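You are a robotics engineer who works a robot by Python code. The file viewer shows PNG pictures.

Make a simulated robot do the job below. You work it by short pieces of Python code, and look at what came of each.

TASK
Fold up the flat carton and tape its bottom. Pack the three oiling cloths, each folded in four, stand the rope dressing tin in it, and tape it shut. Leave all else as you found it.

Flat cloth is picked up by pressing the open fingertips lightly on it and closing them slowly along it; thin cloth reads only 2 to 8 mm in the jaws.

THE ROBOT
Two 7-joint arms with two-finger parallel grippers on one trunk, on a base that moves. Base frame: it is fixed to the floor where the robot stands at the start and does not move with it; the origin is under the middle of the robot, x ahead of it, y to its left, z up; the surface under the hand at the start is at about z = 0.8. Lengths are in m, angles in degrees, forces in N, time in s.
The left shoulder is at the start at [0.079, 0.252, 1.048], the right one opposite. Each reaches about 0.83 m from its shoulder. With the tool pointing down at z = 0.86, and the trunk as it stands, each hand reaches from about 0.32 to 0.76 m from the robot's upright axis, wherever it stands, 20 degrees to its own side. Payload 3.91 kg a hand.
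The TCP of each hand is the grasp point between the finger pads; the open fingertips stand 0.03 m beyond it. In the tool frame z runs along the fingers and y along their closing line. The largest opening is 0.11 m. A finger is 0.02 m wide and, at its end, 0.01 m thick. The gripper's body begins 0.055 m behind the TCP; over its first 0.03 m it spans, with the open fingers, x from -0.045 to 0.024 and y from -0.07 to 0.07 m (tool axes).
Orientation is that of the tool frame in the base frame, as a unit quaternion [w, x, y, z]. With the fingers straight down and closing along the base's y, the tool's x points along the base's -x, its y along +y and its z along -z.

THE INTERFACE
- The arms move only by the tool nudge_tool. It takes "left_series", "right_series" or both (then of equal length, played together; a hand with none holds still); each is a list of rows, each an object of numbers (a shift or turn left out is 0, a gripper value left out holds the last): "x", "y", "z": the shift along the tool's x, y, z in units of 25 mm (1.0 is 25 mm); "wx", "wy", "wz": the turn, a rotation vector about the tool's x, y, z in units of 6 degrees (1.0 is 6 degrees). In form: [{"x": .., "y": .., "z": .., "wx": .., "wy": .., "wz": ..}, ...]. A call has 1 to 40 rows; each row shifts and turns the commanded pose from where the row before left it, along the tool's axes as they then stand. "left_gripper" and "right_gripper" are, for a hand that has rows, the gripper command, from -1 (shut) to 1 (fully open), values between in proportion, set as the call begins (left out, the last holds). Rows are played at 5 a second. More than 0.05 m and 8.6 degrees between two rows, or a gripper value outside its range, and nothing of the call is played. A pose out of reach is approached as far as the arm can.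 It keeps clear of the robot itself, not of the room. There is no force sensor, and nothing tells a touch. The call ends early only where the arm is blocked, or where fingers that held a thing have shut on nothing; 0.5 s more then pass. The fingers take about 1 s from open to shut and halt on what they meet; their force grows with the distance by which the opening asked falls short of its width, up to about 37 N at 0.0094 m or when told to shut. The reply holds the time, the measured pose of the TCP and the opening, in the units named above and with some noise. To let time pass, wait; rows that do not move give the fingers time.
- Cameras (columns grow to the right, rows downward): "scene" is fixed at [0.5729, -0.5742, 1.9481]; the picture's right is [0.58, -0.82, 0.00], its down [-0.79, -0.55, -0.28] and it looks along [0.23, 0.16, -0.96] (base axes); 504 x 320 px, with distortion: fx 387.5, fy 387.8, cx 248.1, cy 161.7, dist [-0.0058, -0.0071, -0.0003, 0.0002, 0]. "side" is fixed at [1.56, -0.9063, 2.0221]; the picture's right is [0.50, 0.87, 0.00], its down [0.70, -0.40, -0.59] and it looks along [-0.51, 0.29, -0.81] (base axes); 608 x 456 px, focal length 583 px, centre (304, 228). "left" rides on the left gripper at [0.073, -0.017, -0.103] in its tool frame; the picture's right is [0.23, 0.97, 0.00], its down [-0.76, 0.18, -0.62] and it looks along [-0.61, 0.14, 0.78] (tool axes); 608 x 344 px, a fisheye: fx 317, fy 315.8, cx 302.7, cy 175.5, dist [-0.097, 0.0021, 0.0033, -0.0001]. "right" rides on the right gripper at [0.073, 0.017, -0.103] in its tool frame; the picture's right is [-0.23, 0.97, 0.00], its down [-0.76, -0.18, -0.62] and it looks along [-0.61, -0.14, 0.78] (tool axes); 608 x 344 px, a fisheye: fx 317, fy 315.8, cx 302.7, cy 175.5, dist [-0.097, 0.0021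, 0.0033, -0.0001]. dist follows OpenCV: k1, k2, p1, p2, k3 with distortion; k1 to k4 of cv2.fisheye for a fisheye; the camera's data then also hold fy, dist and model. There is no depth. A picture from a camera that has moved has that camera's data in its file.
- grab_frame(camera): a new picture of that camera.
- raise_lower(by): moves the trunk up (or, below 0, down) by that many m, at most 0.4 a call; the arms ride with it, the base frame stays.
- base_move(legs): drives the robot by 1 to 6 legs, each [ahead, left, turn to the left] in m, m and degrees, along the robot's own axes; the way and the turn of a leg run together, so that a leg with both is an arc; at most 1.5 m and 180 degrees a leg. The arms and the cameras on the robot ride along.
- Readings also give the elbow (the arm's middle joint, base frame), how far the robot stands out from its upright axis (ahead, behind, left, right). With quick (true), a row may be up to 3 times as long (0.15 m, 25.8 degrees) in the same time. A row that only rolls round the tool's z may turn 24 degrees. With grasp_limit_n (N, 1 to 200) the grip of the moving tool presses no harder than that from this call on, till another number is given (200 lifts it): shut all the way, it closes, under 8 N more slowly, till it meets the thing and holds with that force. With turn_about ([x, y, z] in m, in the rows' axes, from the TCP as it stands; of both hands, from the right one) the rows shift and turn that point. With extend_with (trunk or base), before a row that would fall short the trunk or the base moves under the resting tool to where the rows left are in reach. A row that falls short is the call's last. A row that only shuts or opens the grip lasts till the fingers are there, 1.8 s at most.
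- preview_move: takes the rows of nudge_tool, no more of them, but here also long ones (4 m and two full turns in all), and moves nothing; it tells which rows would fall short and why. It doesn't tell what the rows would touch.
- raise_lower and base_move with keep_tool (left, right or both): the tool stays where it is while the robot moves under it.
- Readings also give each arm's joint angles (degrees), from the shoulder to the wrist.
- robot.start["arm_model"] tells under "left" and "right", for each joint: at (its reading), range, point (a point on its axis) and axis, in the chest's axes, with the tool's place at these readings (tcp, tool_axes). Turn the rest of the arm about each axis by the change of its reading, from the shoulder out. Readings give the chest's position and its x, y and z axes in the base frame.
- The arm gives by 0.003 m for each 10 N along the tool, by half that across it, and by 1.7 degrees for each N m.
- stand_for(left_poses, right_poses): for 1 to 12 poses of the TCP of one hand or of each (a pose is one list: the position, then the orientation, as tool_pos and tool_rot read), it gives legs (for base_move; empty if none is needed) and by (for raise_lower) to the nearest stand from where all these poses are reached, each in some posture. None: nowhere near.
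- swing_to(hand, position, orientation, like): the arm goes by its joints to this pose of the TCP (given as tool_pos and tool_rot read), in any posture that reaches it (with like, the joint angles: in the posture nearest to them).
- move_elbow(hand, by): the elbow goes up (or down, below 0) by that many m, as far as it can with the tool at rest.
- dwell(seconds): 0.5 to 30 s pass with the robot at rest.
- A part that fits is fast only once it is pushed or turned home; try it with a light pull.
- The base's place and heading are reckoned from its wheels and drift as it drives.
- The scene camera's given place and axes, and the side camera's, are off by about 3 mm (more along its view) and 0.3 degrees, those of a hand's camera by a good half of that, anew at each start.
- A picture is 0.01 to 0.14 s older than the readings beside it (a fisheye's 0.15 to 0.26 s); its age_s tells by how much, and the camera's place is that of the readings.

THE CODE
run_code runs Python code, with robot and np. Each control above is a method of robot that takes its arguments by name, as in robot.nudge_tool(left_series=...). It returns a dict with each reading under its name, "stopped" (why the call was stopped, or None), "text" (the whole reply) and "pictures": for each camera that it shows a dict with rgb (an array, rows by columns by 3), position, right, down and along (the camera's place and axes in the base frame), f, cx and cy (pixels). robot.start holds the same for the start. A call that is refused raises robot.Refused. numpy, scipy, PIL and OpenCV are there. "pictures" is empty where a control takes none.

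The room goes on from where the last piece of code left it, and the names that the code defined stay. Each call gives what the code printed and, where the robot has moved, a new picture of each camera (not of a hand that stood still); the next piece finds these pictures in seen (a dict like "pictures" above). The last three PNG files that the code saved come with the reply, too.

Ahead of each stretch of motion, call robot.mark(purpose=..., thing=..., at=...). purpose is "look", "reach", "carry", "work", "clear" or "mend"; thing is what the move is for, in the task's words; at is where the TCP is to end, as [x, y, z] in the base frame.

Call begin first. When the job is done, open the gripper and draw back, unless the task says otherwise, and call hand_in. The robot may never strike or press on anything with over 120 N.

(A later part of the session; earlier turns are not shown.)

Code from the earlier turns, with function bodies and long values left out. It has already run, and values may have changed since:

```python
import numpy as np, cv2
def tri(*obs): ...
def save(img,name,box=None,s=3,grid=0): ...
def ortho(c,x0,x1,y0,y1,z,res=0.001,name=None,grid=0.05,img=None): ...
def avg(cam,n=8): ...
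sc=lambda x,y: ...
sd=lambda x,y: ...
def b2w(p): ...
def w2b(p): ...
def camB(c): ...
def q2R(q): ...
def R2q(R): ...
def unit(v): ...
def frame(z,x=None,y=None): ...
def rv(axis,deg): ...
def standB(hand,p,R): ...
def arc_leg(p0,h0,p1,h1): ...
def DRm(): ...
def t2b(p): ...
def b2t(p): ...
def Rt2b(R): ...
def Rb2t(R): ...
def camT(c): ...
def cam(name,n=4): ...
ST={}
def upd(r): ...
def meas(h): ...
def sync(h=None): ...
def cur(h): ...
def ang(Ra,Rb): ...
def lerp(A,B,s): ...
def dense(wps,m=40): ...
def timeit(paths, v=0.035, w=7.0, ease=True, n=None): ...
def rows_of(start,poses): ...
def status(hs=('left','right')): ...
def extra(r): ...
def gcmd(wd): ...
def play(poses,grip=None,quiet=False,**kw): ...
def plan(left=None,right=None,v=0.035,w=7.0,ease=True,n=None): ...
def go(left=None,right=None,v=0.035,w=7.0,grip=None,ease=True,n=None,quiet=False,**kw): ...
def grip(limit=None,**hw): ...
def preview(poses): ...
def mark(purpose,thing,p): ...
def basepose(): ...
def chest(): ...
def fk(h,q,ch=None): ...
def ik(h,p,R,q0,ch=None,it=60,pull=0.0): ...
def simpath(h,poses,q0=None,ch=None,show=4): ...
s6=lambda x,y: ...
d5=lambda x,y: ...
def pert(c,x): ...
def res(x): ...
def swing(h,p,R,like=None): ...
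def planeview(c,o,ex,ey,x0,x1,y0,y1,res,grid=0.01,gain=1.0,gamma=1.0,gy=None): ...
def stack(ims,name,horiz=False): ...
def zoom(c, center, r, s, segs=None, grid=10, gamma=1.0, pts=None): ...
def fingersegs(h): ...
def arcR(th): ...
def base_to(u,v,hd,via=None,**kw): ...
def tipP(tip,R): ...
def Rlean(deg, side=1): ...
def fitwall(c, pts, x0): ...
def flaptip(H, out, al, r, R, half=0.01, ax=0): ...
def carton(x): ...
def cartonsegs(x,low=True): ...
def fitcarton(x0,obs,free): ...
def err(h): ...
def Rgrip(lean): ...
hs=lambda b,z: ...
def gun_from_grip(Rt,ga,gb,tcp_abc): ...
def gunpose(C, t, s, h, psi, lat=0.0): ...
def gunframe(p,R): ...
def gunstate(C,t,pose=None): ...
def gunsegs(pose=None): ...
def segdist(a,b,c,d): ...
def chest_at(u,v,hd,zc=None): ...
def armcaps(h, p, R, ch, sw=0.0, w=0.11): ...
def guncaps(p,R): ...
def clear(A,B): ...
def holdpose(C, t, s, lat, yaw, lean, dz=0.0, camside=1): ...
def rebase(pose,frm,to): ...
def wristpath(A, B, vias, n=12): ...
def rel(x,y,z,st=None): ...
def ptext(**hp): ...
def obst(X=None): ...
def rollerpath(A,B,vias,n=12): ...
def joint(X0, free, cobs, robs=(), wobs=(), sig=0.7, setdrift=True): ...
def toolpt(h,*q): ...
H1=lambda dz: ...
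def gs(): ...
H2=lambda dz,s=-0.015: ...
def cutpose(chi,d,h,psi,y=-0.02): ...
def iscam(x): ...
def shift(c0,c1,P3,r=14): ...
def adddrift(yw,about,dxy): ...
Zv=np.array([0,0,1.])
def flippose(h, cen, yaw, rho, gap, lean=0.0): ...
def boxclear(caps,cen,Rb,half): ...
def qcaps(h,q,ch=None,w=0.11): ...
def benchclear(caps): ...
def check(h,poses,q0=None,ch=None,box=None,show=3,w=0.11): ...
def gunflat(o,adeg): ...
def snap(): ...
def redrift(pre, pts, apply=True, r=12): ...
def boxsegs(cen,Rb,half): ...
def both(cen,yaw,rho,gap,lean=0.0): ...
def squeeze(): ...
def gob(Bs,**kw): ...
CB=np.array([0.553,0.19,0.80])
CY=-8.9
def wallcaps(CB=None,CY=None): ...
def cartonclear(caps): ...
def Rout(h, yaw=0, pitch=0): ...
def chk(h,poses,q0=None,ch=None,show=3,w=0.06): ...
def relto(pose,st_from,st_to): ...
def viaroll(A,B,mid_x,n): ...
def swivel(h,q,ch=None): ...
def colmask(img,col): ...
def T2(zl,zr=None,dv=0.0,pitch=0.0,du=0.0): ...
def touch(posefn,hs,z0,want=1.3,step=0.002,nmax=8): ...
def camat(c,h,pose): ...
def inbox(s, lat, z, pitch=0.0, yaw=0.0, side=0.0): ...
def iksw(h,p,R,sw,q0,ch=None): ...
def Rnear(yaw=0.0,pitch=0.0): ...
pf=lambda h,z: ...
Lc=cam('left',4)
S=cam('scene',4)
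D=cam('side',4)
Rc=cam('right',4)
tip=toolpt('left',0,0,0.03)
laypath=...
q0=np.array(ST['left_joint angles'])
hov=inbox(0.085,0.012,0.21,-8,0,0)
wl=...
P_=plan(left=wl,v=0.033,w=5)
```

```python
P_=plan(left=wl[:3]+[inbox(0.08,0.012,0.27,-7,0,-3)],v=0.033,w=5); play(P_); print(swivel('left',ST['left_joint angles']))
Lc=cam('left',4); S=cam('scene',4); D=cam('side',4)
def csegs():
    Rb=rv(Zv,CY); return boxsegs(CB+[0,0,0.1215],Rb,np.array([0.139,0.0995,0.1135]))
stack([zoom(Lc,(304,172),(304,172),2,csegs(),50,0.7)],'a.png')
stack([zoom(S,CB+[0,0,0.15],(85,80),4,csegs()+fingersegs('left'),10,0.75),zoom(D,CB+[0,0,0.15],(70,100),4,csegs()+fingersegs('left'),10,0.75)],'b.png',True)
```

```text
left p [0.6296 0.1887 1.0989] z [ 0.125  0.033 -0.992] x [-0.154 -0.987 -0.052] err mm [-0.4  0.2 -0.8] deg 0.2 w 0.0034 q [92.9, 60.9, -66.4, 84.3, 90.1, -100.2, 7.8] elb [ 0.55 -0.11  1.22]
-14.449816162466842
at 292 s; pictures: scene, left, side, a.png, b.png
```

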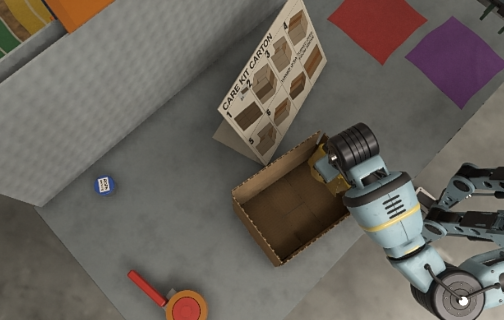

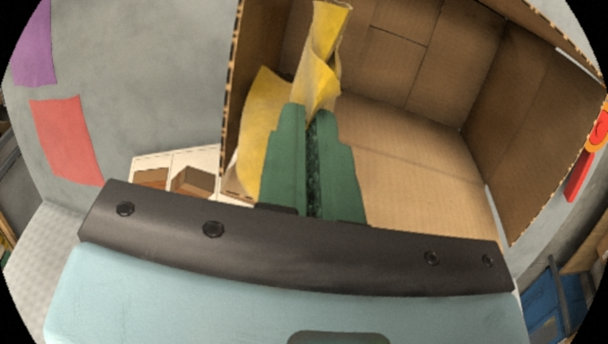

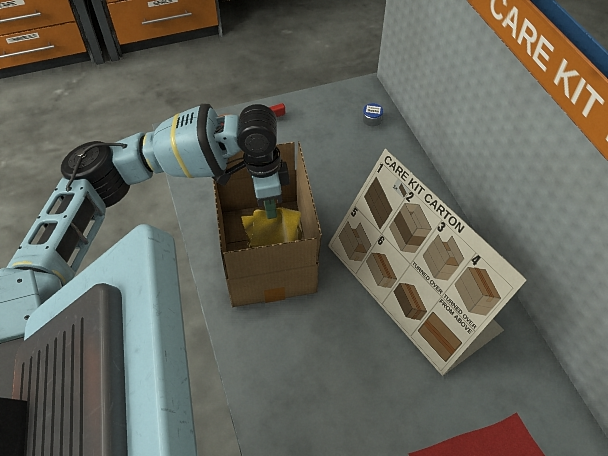

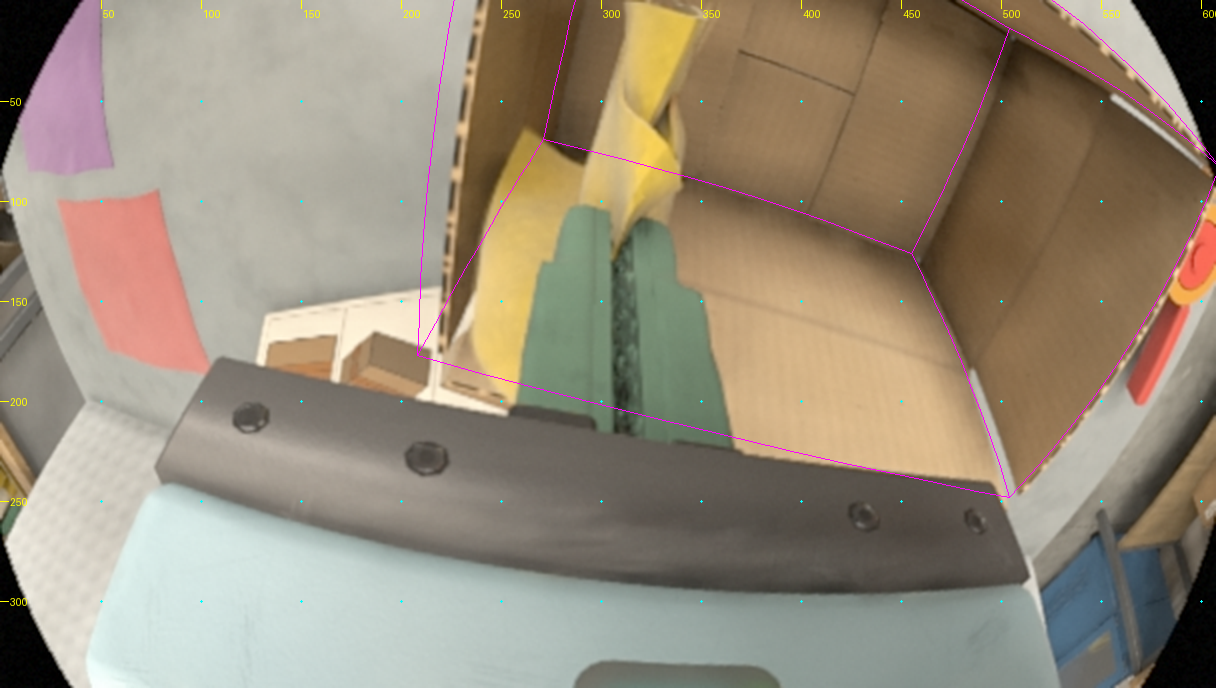

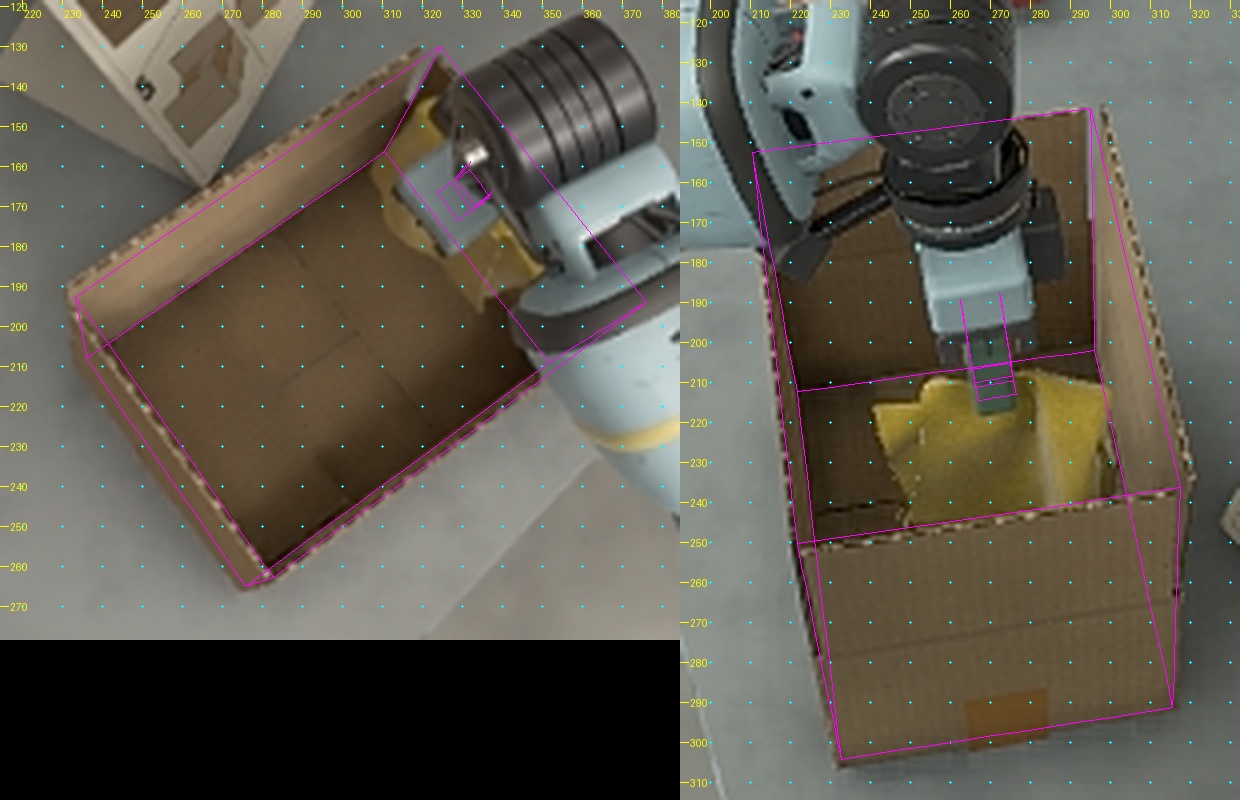

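```python
def elbow(h,by):
    r=robot.move_elbow(hand=h,by=by); upd(r); extra(r); print('elbow',t2b(ST[h+'_elbow']).round(3),'sw',round(swivel(h,ST[h+'_joint angles'])),ST[h+'_joint angles'])
def nowclear(h,w=0.004):
    cp=qcaps(h,np.array(ST[h+'_joint angles']),None,w); print('sw',round(swivel(h,ST[h+'_joint angles'])),'clear',[float(round(x,3)) for x in np.array([boxclear(cp,*b) for b in wallcaps()]).min(0)[1:6]])
elbow('left',0.14)
go(left=[inbox(0.082,0.013,0.20,-10,0,0),inbox(0.078,0.014,0.145,-13,0,2)],v=0.025); nowclear('left')
```

```text
elbow [ 0.579 -0.116  1.36 ] sw 30 [144.1, 52.4, -144.8, 84.2, 123.8, -71.0, -1.4]
left p [0.6255 0.1937 0.9735] z [ 0.22  -0.063 -0.974] x [-0.154 -0.988  0.029] err mm [-0.2 -0.1 -0.7] deg 0.4 w 0.0034 q [114.7, 54.5, -124.2, 73.4, 118.1, -71.0, -5.4] elb [ 0.57 -0.08  1.26]
sw 24 clear [0.137, 0.089, 0.085, 0.008, 0.043]
at 297 s; pictures: scene, left, side
```

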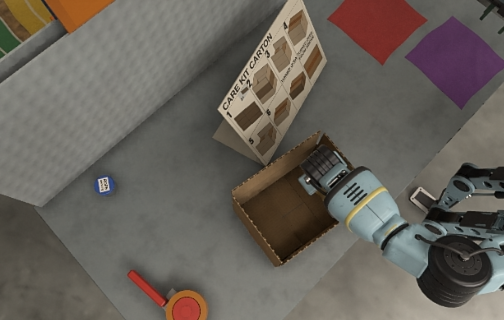

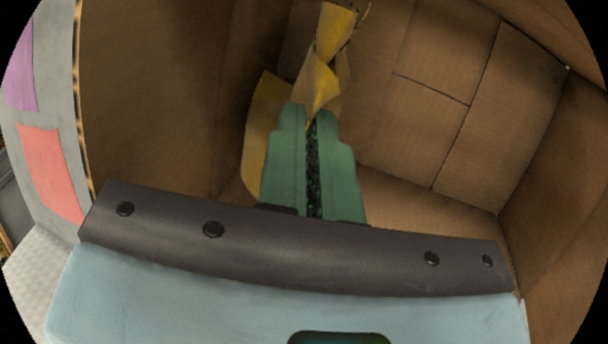

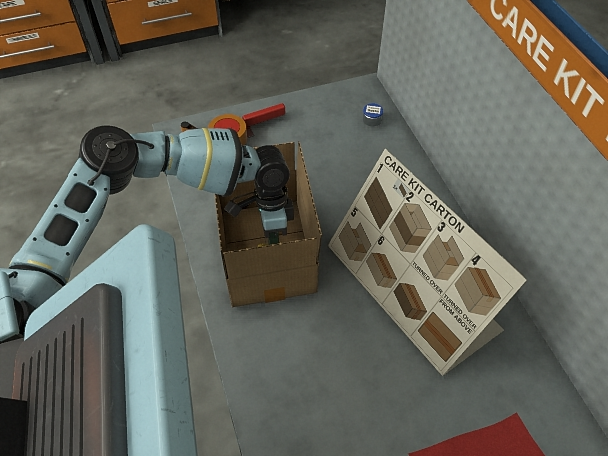

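```python
go(left=[inbox(0.055,0.014,0.118,-13,0,2),inbox(0.018,0.014,0.088,-11,0,3),inbox(-0.02,0.014,0.062,-8,0,3)],v=0.018); nowclear('left')
Lc=cam('left',4); S=cam('scene',4); D=cam('side',4)
stack([zoom(Lc,(304,172),(304,172),2,None,50,0.7)],'a.png')
stack([zoom(S,CB+[0,0,0.15],(85,80),4,None,10,0.75),zoom(D,CB+[0,0,0.2],(90,100),4,None,10,0.75)],'b.png',True)
```

```text
left p [0.5317 0.2089 0.8909] z [ 0.133 -0.069 -0.989] x [-0.154 -0.987  0.049] err mm [ 0.1 -0.2 -0.8] deg 0.3 w 0.0034 q [97.3, 46.0, -119.5, 41.9, 120.5, -71.0, -25.6] elb [ 0.6  -0.05  1.2 ]
sw 31 clear [0.061, 0.018, 0.026, 0.01, 0.024]
at 300 s; pictures: scene, left, side, a.png, b.png
```

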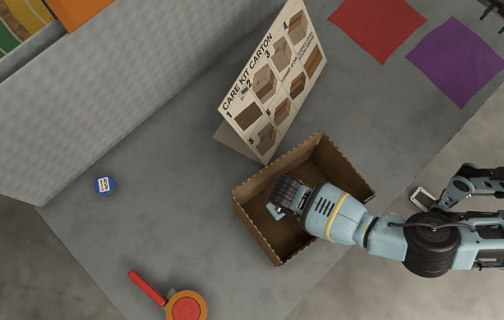

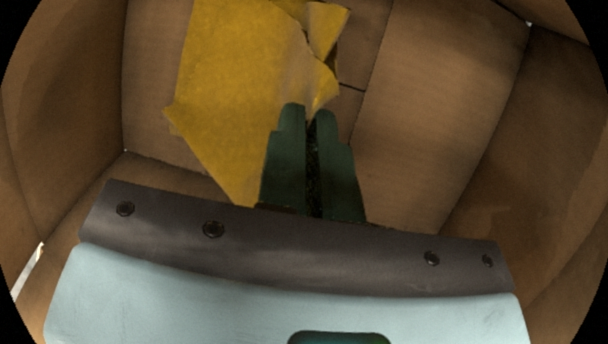

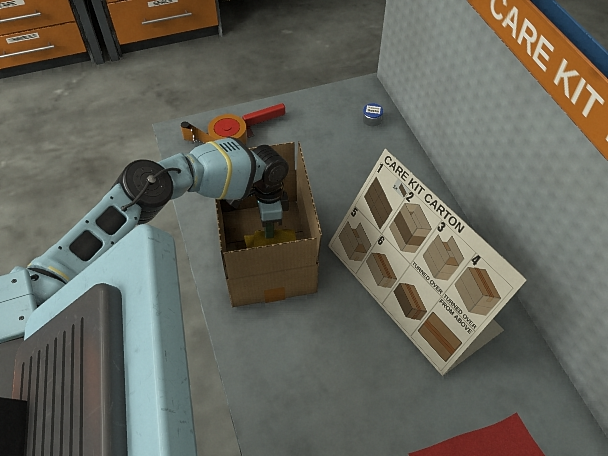

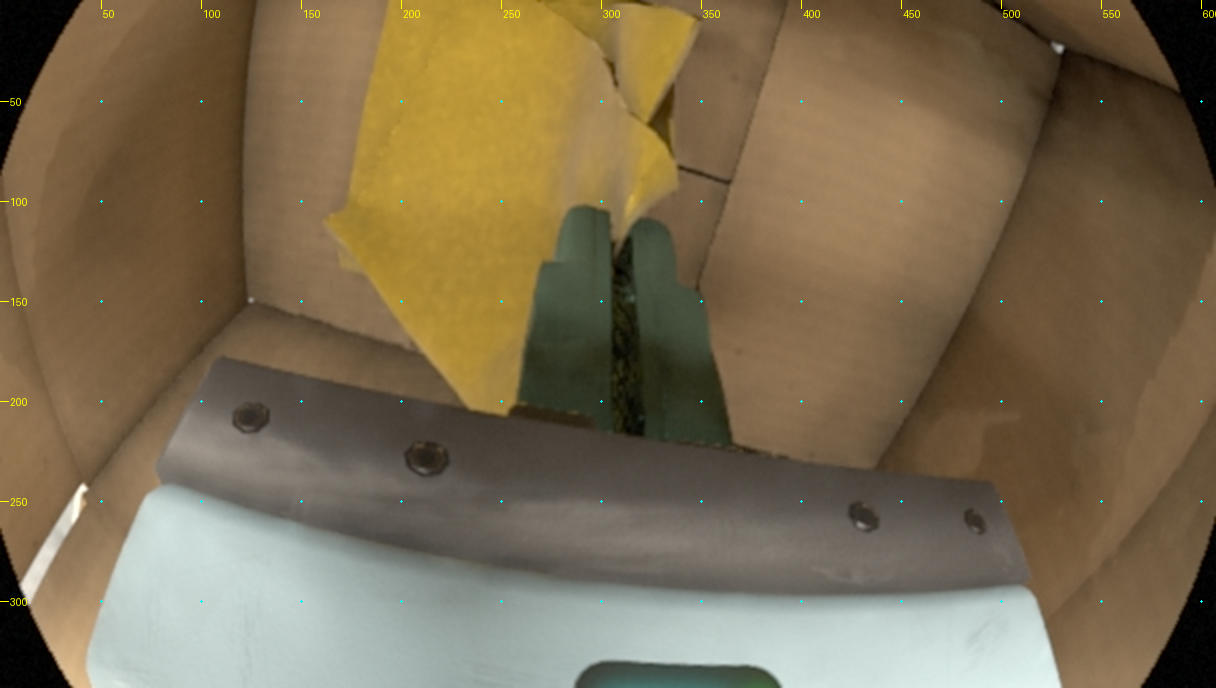

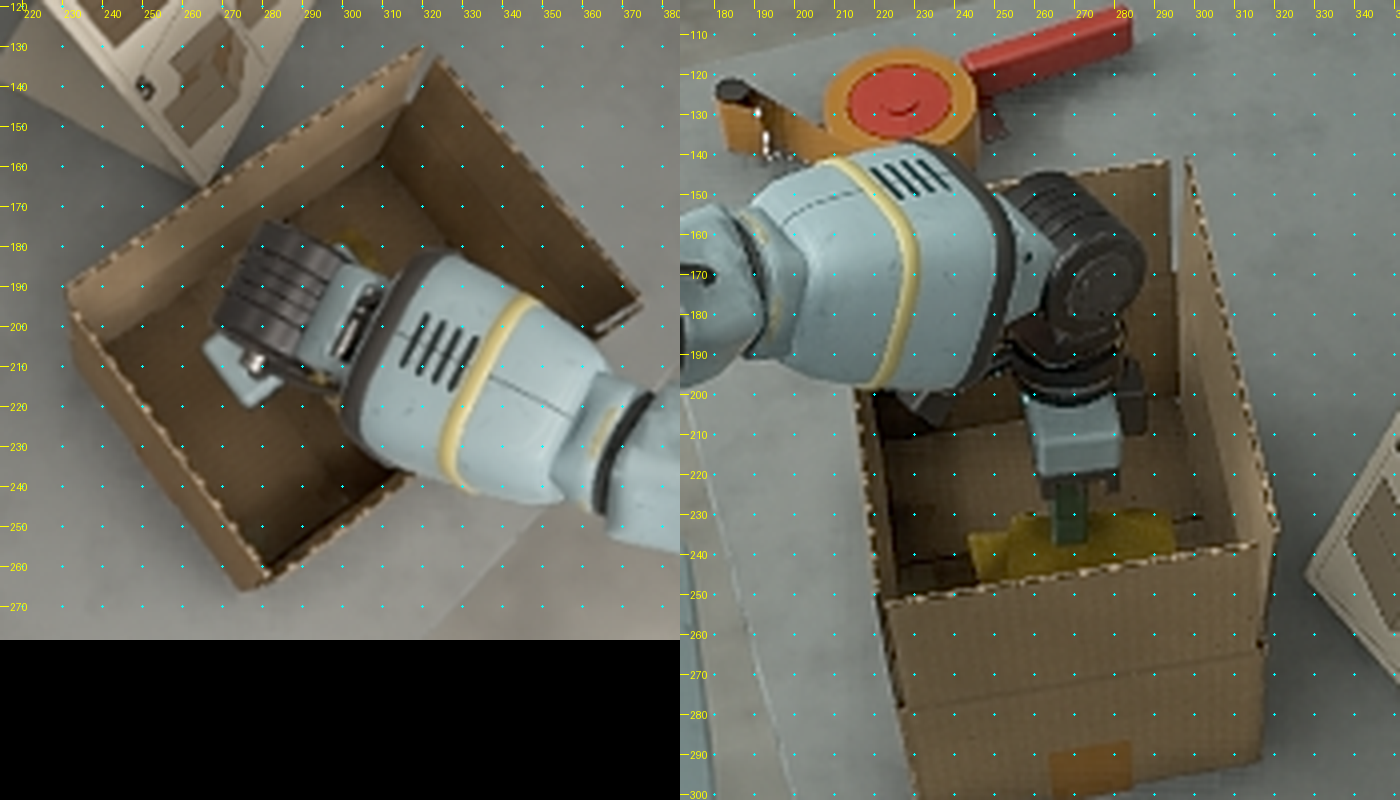

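```python
go(left=[inbox(-0.022,0.014,0.05,-8,0,3)],v=0.012,quiet=True); nowclear('left')
mark('clear','oiling cloth (yellow)',inbox(0.0,0.012,0.27)[0])
play({'left':[cur('left')]*2},{'left':0.03},quiet=True,grasp_limit_n=200)
go(left=[inbox(-0.024,0.014,0.10,-6,0,3),inbox(0.0,0.012,0.19,0,0,0),inbox(0.02,0.0,0.275,0,0,-3)],v=0.03); nowclear('left')
Lc=cam('left',4); S=cam('scene',4); D=cam('side',4)
def boxview(c,z,res=0.0005,gamma=0.7):
    Rb=rv(Zv,CY); return planeview(c,CB+[0,0,z],Rb[:,0],Rb[:,1],-0.16,0.16,-0.12,0.12,res,0.02,gamma=gamma)
stack([boxview(Lc,0.018),boxview(S,0.018)],'a.png',True)
```

```text
sw 31 clear [0.05, 0.008, 0.021, 0.008, 0.023]
left p [0.5725 0.1858 1.105 ] z [ 0.012  0.05  -0.999] x [-0.152 -0.987 -0.051] err mm [-0.   0.4  0. ] deg 0.3 w 0.0304 q [130.0, 61.5, -120.6, 79.9, 103.8, -83.2, -0.4] elb [ 0.55 -0.13  1.31]
sw 13 clear [0.227, 0.191, 0.213, 0.129, 0.152]
at 304 s; pictures: scene, left, side, a.png
```

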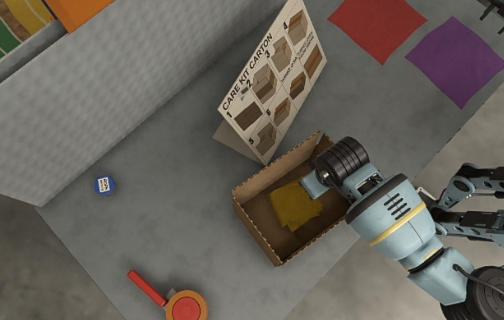

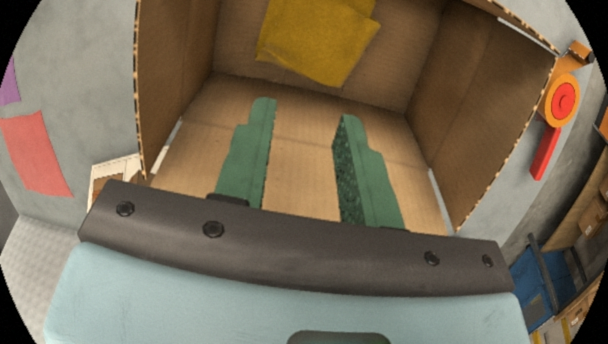

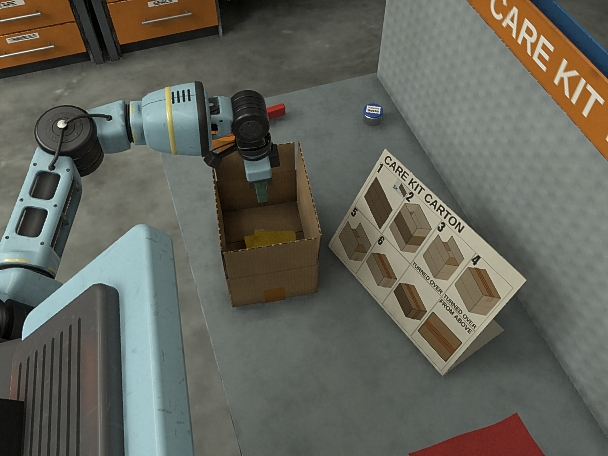

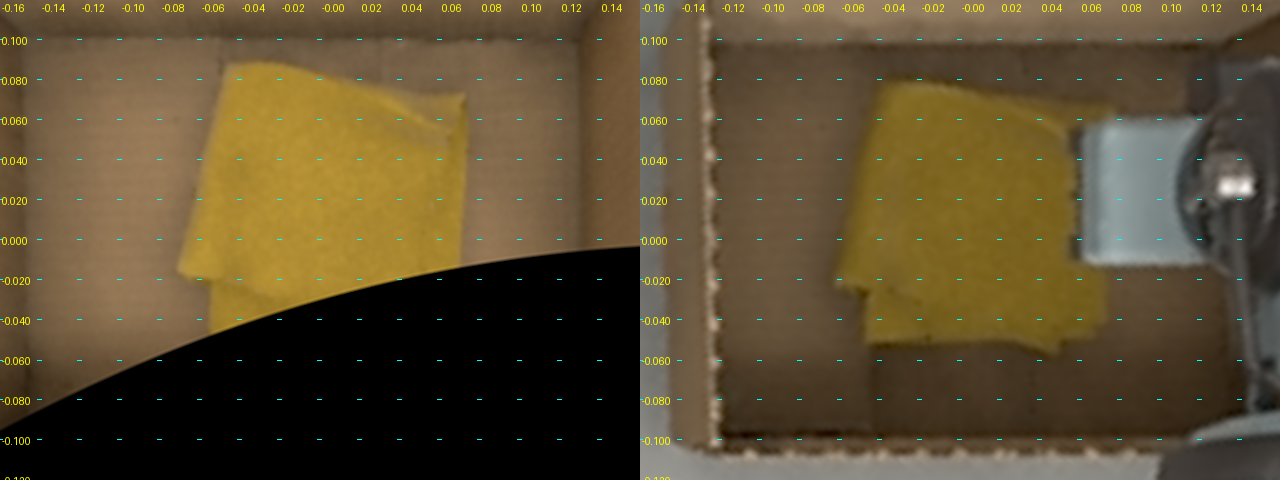

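```python
PL=np.array([1.203,0.164,0.80]); PR=np.array([1.402,0.155,0.80])
b=T2(0.055)
wl=[tipP(np.array([0.80,0.16,1.075]),Rnear(-35)),tipP(np.array([1.08,0.16,0.95]),Rnear(-75)),b['left']]
P_=plan(left=wl,right=[b['right']],v=0.04,w=7); chk('left',P_['left']); preview(P_)
```

```text
l 0 [ 126.   62. -114.   84.  101.  -85.    2.] card 0.256 bench 0.275 (np.float64(0.071), 'R', 6) elb [ 0.55 -0.13  1.3 ] 
l 3 [ 121.   58. -105.   99.   99.  -88.    9.] card 0.279 bench 0.275 (np.float64(0.044), 'R', 7) elb [ 0.56 -0.11  1.29] 
l 6 [ 119.   48. -103.  106.  100.  -86.   13.] card 0.307 bench 0.267 (np.float64(0.093), 'R', 7) elb [ 0.6  -0.06  1.3 ] 
l 9 [ 112.   34. -101.  106.   95.  -82.   12.] card 0.306 bench 0.220 (np.float64(0.176), 'N', 2) elb [0.66 0.   1.28] 
l 12 [ 105.   17. -100.   98.   91.  -80.    6.] card 0.307 bench 0.173 (np.float64(0.159), 'N', 0) elb [0.75 0.05 1.25] 
l 15 [  96.    0. -101.   82.   85.  -79.   -5.] card 0.307 bench 0.114 (np.float64(0.169), 'N', 0) elb [0.84 0.06 1.2 ] 
l 18 [ 83. -14. -95.  61.  74. -81. -22.] card 0.330 bench 0.055 (np.float64(0.208), 'N', 0) elb [0.93 0.04 1.13] 
every row is in reach
at 304 s; pictures: scene, side
```

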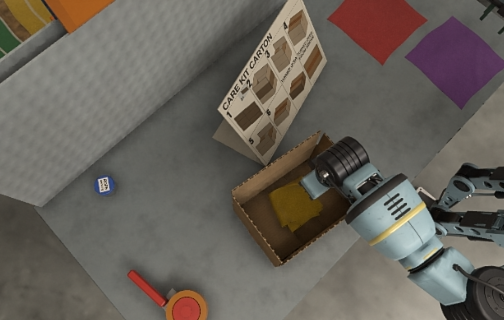

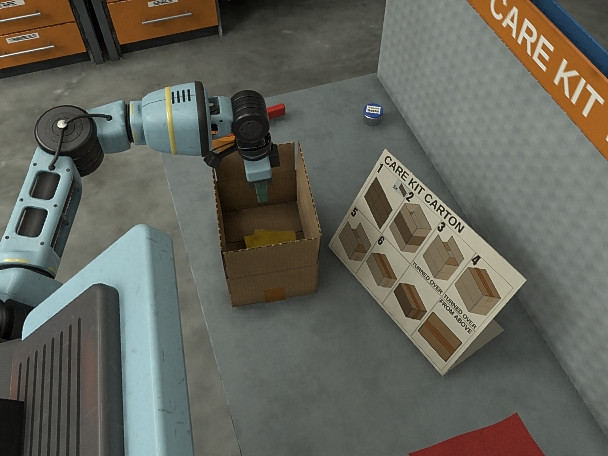

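```python
preview({h:P_[h]+[T2(0.0)[h]] for h in P_})
mark('reach','oiling cloth (purple)',T2(0.003)['left'][0])
play(P_,{'left':0.06,'right':0.06})
Lc=cam('left',4); Rc=cam('right',4)
stack([ortho(c,1.13,1.47,-0.01,0.33,0.804,0.0005,grid=0.02) for c in(Lc,Rc)],'a.png',True)
```

```text
every row is in reach
left p [1.2033 0.1632 0.886 ] z [-0.002  0.004 -1.   ] x [-0.999  0.044  0.002] err mm [ 0.3 -0.8  1. ] deg 0.3 w 0.0604 q [96.6, -17.1, -114.4, 61.6, 95.4, -67.4, -19.8] elb [0.94 0.05 1.19]
right p [1.4024 0.1553 0.8861] z [ 0.002  0.002 -1.   ] x [ 0.999 -0.044  0.002] err mm [0.4 0.3 1.1] deg 0.2 w 0.0597 q [79.3, 65.8, -90.5, 112.2, 72.1, -73.6, -32.2] elb [ 1.63 -0.04  1.17]
at 308 s; pictures: scene, right, left, side, a.png
```

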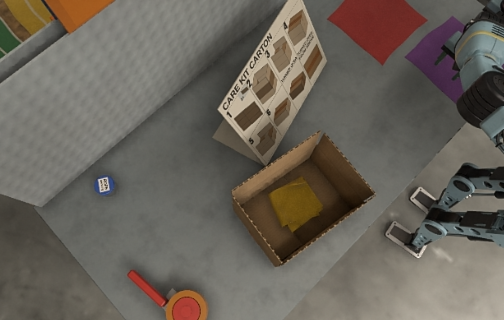

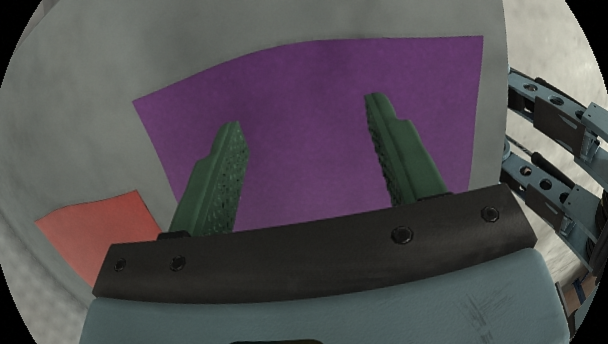

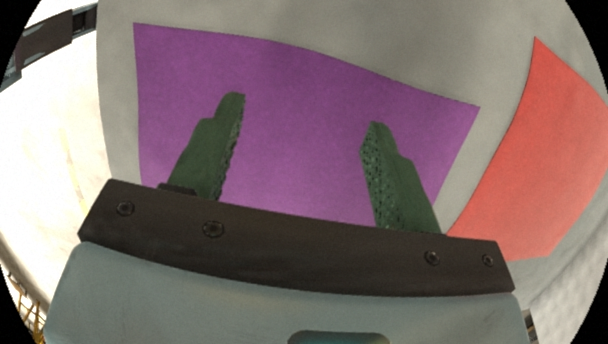

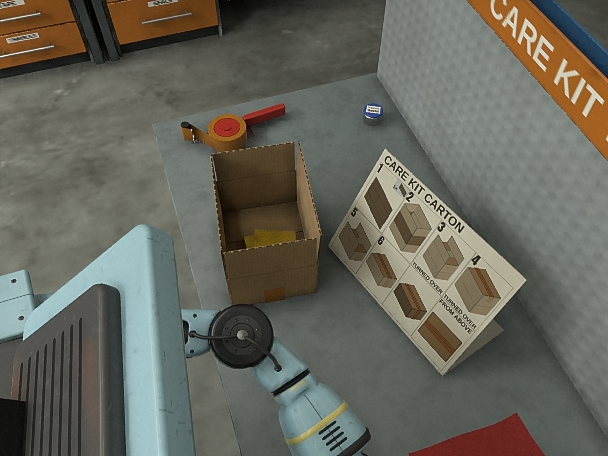

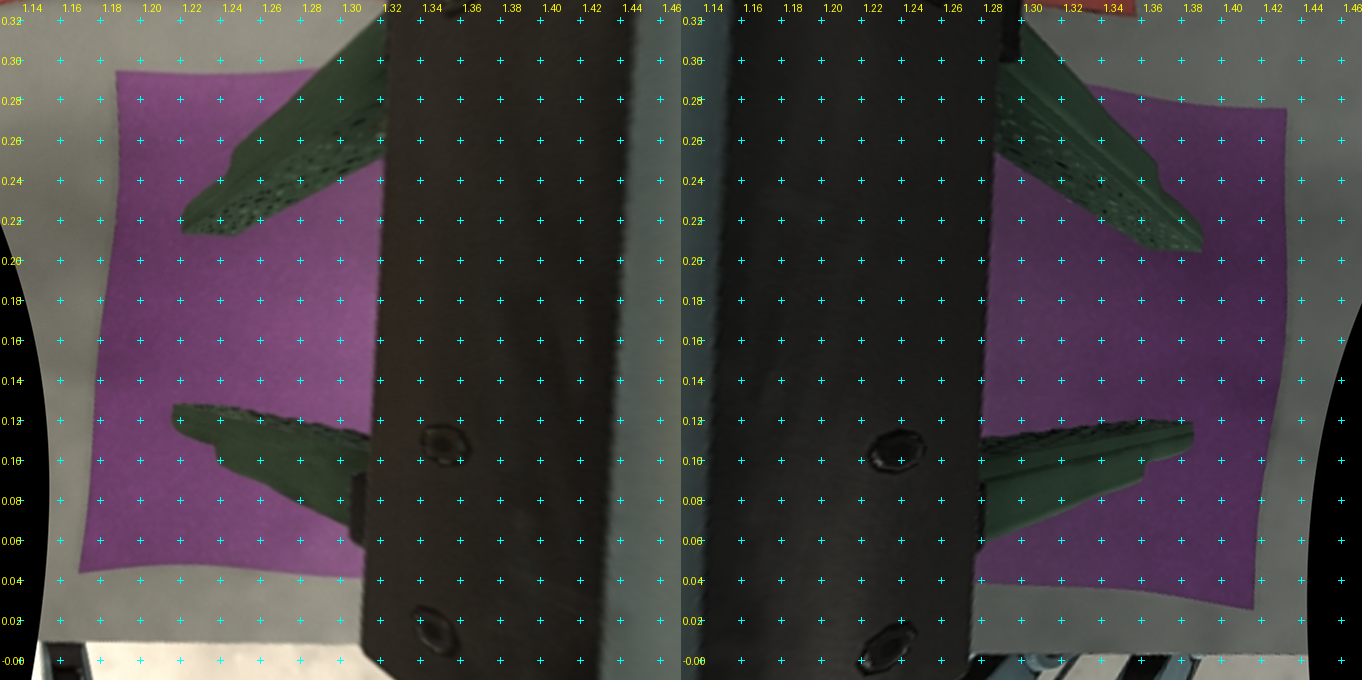

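```python
PL=np.array([1.208,0.169,0.80]); PR=np.array([1.404,0.154,0.80])
gob([T2(0.0045)],v=0.02,quiet=True); print(err('left'),err('right'))
zc=touch(lambda h,z:T2(z)[h],('left','right'),{'left':0.0045,'right':0.0045},want=1.6)
mark('work','oiling cloth (purple)',cur('left')[0])
L1_=cam('left',2); R1_=cam('right',2)
grip(7.5,left=0.0,right=0.0)
Lc=cam('left',4); Rc=cam('right',4)
stack([ortho(c,1.13,1.47,-0.01,0.33,0.804,0.0005,grid=0.02) for c in(Lc,Rc)],'a.png',True)
```

```text
[ 0.2624 -0.5978  1.2   ] [0.514  0.1137 0.9   ]
{'left': (0.0045, np.float64(1.2)), 'right': (np.float64(0.0038), np.float64(1.4))}
left p [1.2078 0.1683 0.8361] z [ 0.004  0.    -1.   ] x [-0.997  0.081 -0.004] err mm [-0.2 -0.7  1.6] deg 0.3 w 0.0 q [74.8, -17.2, -90.0, 51.2, 63.7, -79.9, -30.0] elb [0.95 0.02 1.09]
right p [1.4041 0.1541 0.8354] z [ 0.004  0.    -1.   ] x [ 0.997 -0.074  0.004] err mm [0.1 0.1 1.6] deg 0.3 w 0.003 q [73.9, 63.0, -91.8, 107.0, 68.0, -68.2, -31.0] elb [ 1.62 -0.03  1.15]
at 315 s; pictures: scene, right, left, side, a.png
```

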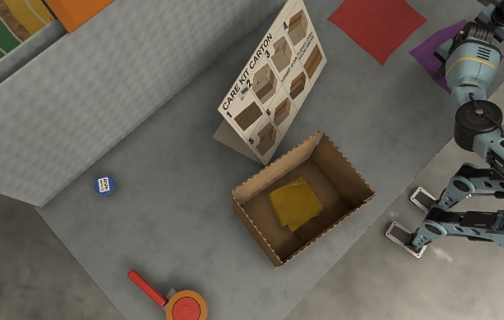

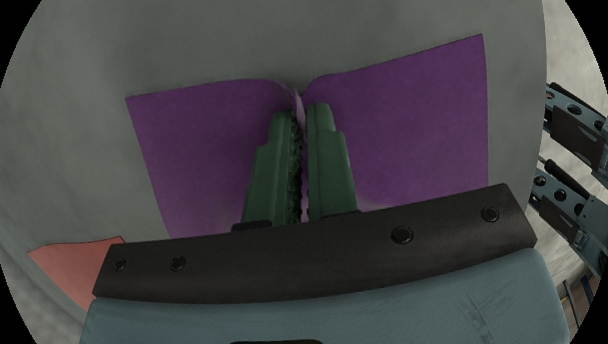

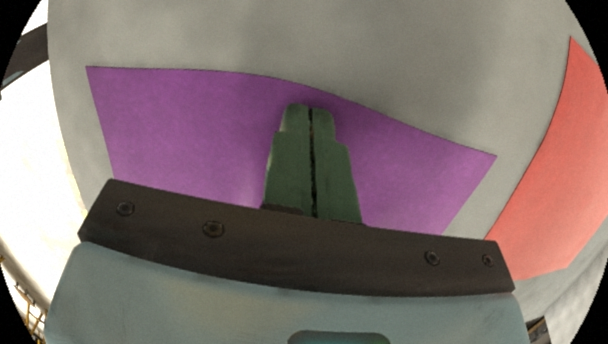

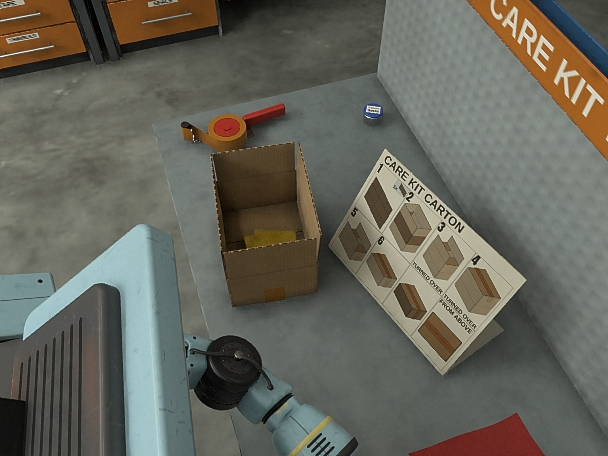

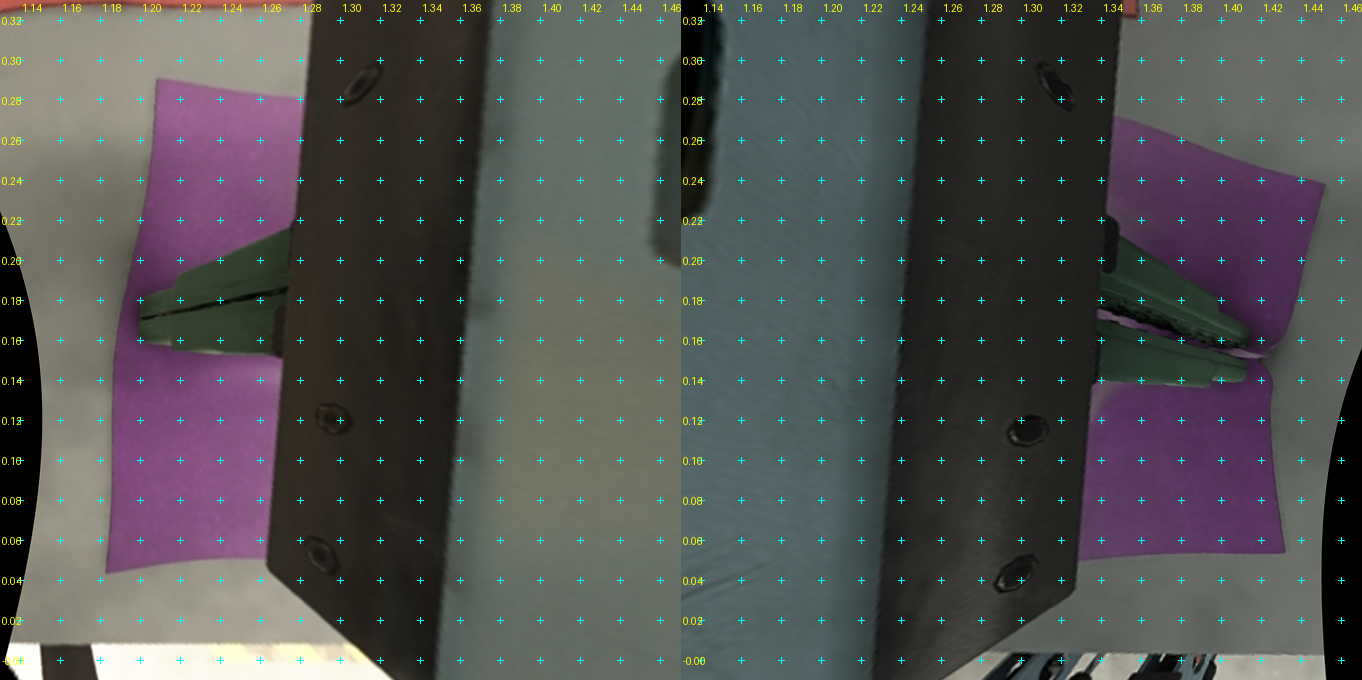

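```python
mark('mend','oiling cloth (purple)',[1.219,0.167,0.833])
Rl=cur('left')[1]; PL=np.array([1.219,0.167,0.80])
pf=lambda h,z:tipP(PL+[0,0,z],Rl)
go(left=[tipP(np.array([1.210,0.169,0.815]),Rl)],quiet=True)
play({'left':[pf('left',0.016)]*3},{'left':0.06},quiet=True,grasp_limit_n=200); print(err('left'),ST['left_width'],ST['right_width'])
go(left=[pf('left',0.0035)],v=0.008,quiet=True); print(err('left'))
zl=touch(pf,('left',),{'left':0.0035},want=2.6)
grip(7.5,left=0.0)
Lc=cam('left',4); Rc=cam('right',4)
stack([ortho(c,1.13,1.47,-0.01,0.33,0.804,0.0005,grid=0.02) for c in(Lc,Rc)],'a.png',True)
```

```text
NOTE None ["left hand out of reach, approached as far as the arm can: row 1 (row 1: the arm would meet the robot's body; short by 0.006 m and 0.0 degrees)"]
left p [1.2135 0.1678 0.8462] z [ 0.004  0.    -1.   ] x [-0.997  0.081 -0.004] err mm [-5.5  0.8  0.2] deg 0.3 w 0.06 q [75.6, -17.8, -89.4, 51.6, 63.9, -81.0, -29.5] elb [0.95 0.02 1.1 ]
[0. 0. 0.] 0.06 0.003
NOTE None ["left hand out of reach, approached as far as the arm can: row 1 (row 1: the arm would meet the robot's body; short by 0.003 m and 0.0 degrees)"]
left p [1.2134 0.1678 0.8462] z [ 0.004  0.    -1.   ] x [-0.997  0.081 -0.004] err mm [-5.6  0.8 12.7] deg 0.3 w 0.06 q [75.6, -17.8, -89.4, 51.6, 63.9, -81.0, -29.5] elb [0.95 0.02 1.1 ]
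[0. 0. 0.]
NOTE None ["left hand out of reach, approached as far as the arm can: row 1 (row 1: the arm would meet the robot's body; short by 0.016 m and 0.0 degrees)"]
left p [1.2134 0.1679 0.8462] z [ 0.004  0.    -1.   ] x [-0.997  0.081 -0.004] err mm [-5.6  0.9 14.7] deg 0.3 w 0.06 q [75.6, -17.8, -89.4, 51.6, 63.9, -81.0, -29.5] elb [0.95 0.02 1.1 ]
{'left': (0.0015, np.float64(0.0))}
NOTE None ["left hand out of reach, approached as far as the arm can: row 1 (row 1: the arm would meet the robot's body; short by 0.018 m and 0.0 degrees)"]
left p [1.2133 0.1678 0.8462] z [ 0.004  0.    -1.   ] x [-0.997  0.081 -0.004] err mm [-5.7  0.8 16.7] deg 0.3 w 0.06 q [75.6, -17.8, -89.4, 51.6, 63.9, -81.0, -29.5] elb [0.95 0.02 1.1 ]
{'left': (-0.0005, np.float64(0.0))}
NOTE None ["left hand out of reach, approached as far as the arm can: row 1 (row 1: the arm would meet the robot's body; short by 0.02 m and 0.0 degrees)"]
left p [1.2133 0.1678 0.8461] z [ 0.004  0.    -1.   ] x [-0.997  0.081 -0.004] err mm [-5.7  0.8 18.6] deg 0.3 w 0.06 q [75.6, -17.8, -89.4, 51.6, 63.9, -81.0, -29.5] elb [0.95 0.02 1.1 ]
{'left': (-0.0025, np.float64(0.0))}
NOTE None ["left hand out of reach, approached as far as the arm can: row 1 (row 1: the arm would meet the robot's body; short by 0.021 m and 0.0 degrees)"]
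left p [1.2133 0.1678 0.8462] z [ 0.004  0.    -1.   ] x [-0.997  0.081 -0.004] err mm [-5.7  0.8 20.7] deg 0.3 w 0.06 q [75.6, -17.8, -89.4, 51.6, 63.9, -81.0, -29.5] elb [0.95 0.02 1.1 ]
{'left': (-0.0045, np.float64(0.0))}
NOTE None ["left hand out of reach, approached as far as the arm can: row 1 (row 1: the arm would meet the robot's body; short by 0.023 m and 0.0 degrees)"]
left p [1.2133 0.1678 0.8462] z [ 0.004  0.    -1.   ] x [-0.997  0.081 -0.004] err mm [-5.7  0.8 22.7] deg 0.3 w 0.06 q [75.6, -17.8, -89.4, 51.6, 63.9, -81.0, -29.5] elb [0.95 0.02 1.1 ]
{'left': (-0.0065, np.float64(0.0))}
NOTE None ["left hand out of reach, approached as far as the arm can: row 1 (row 1: the arm would meet the robot's body; short by 0.025 m and 0.0 degrees)"]
left p [1.2134 0.1679 0.8462] z [ 0.004  0.    -1.   ] x [-0.997  0.081 -0.004] err mm [-5.6  0.9 24.7] deg 0.3 w 0.06 q [75.6, -17.8, -89.4, 51.6, 63.9, -81.0, -29.5] elb [0.95 0.02 1.1 ]
{'left': (-0.0085, np.float64(0.0))}
NOTE None ["left hand out of reach, approached as far as the arm can: row 1 (row 1: the arm would meet the robot's body; short by 0.027 m and 0.0 degrees)"]
left p [1.2134 0.1679 0.8462] z [ 0.004  0.    -1.   ] x [-0.997  0.081 -0.004] err mm [-5.6  0.9 26.7] deg 0.3 w 0.06 q [75.6, -17.8, -89.4, 51.6, 63.9, -81.0, -29.5] elb [0.95 0.02 1.1 ]
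{'left': (-0.0105, np.float64(0.0))}
NOTE None ["left hand out of reach, approached as far as the arm can: row 1 (row 1: the arm would meet the robot's body; short by 0.029 m and 0.0 degrees)"]
left p [1.2134 0.1679 0.8462] z [ 0.004  0.    -1.   ] x [-0.997  0.081 -0.004] err mm [-5.6  0.9 28.7] deg 0.3 w 0.06 q [75.6, -17.8, -89.4, 51.6, 63.9, -81.0, -29.5] elb [0.95 0.02 1.1 ]
{'left': (-0.0125, np.float64(0.0))}
left p [1.2137 0.1675 0.8464] z [ 0.004  0.002 -1.   ] x [-0.997  0.081 -0.004] err mm [ 0.3 -0.4  0.2] deg 0.1 w 0.0008 q [75.5, -17.7, -89.3, 51.9, 63.7, -81.0, -29.3] elb [0.95 0.02 1.1 ]
at 323 s; pictures: scene, left, side, a.png
```

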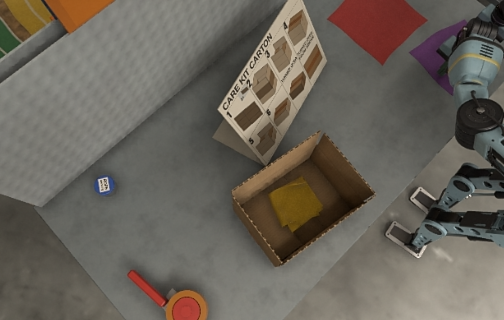

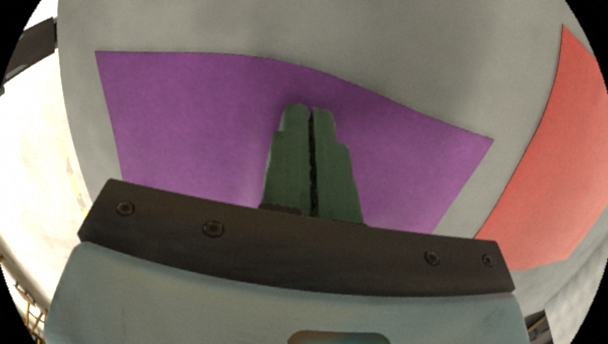

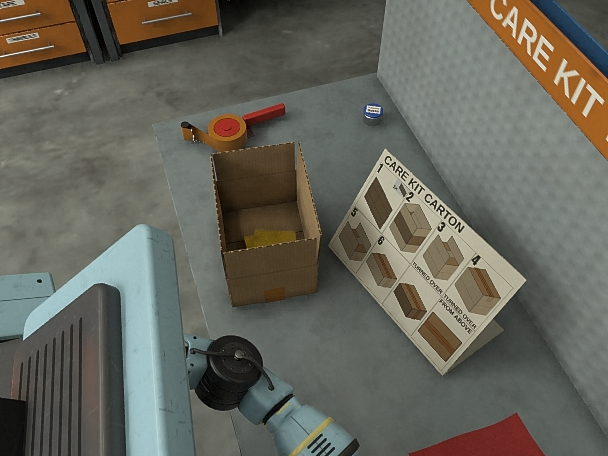

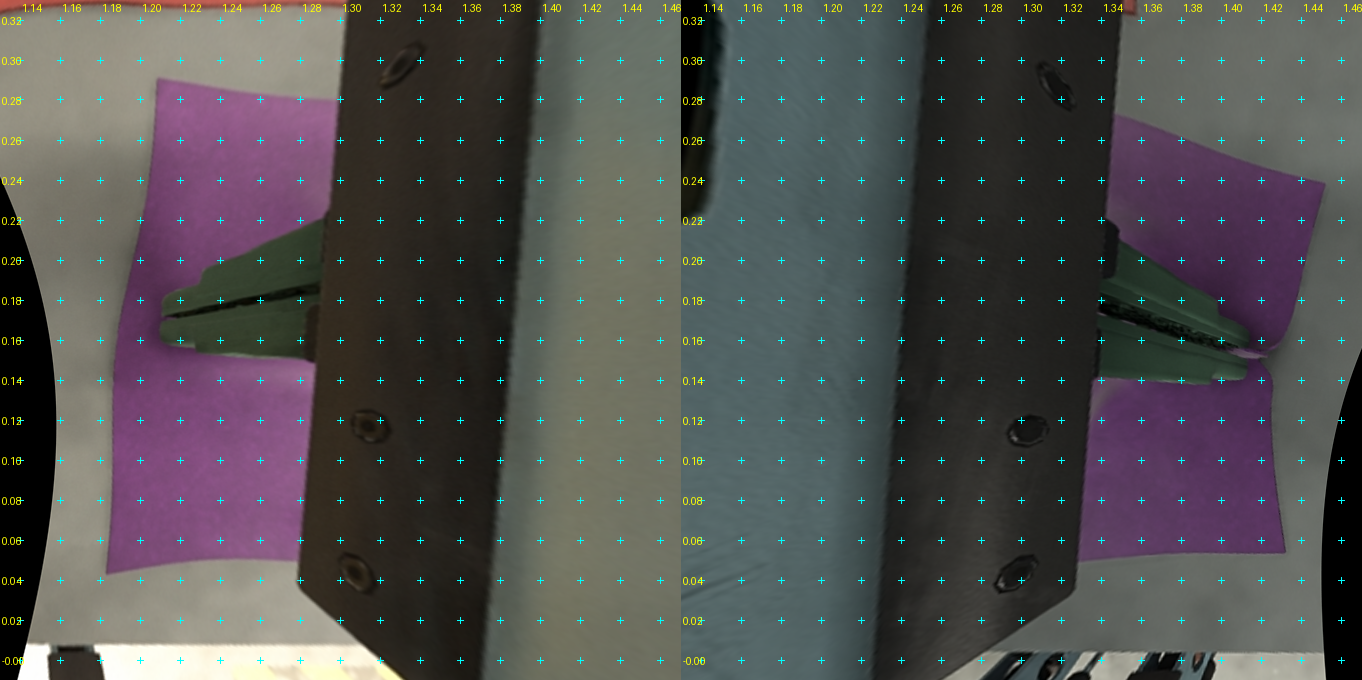

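```python
def touch(posefn,hs,z0,want=1.3,step=0.002,nmax=5):
    z={h:z0[h] for h in hs}; e={h:err(h)[2] for h in hs}
    for k in range(nmax):
        if all(e[h]>want-0.45 for h in hs): break
        for h in hs:
            if e[h]<=want-0.45: z[h]-= step if e[h]<0.45 else (want-e[h])/1000
        if not play({h:[posefn(h,z[h])] for h in hs},quiet=True): raise RuntimeError('fell short')
        e={h:err(h)[2] for h in hs}; print({h:(round(z[h],4),round(e[h],2)) for h in hs})
    return z
Rl=rv(Zv,-4.5)@rv([0,1,0],-5)@Rout('left'); PL=np.array([1.216,0.167,0.80])
pf=lambda h,z:tipP(PL+[0,0,z],Rl)
txt=robot.preview_move(left_series=rows_of(cur('left'),[pf('left',0.016),pf('left',0.0)]))['text']; print(txt)
if 'every row' in txt:
    ok=play(plan(left=[pf('left',0.016)],n=4),{'left':0.06},quiet=True,grasp_limit_n=200); print(err('left'),ST['left_width'])
    ok=ok and go(left=[pf('left',0.004)],v=0.008,quiet=True); print(err('left'))
    if ok:
        zl=touch(pf,('left',),{'left':0.004},want=2.4)
        grip(7.5,left=0.0)
Lc=cam('left',4); Rc=cam('right',4)
stack([ortho(c,1.13,1.47,-0.01,0.33,0.804,0.0005,grid=0.02) for c in(Lc,Rc)],'a.png',True)
```

```text
every row is in reach
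[-0.6557 -0.0726 -0.6858] 0.06
[0.2316 0.0779 1.5142]
{'left': (np.float64(0.0031), np.float64(2.3))}
left p [1.2143 0.1674 0.8358] z [ 0.088  0.    -0.996] x [-0.993  0.077 -0.088] err mm [0.9 0.2 2.8] deg 0.4 w 0.0038 q [73.5, -15.1, -87.8, 54.2, 63.2, -77.0, -30.1] elb [0.94 0.02 1.08]
at 330 s; pictures: scene, left, side, a.png
```

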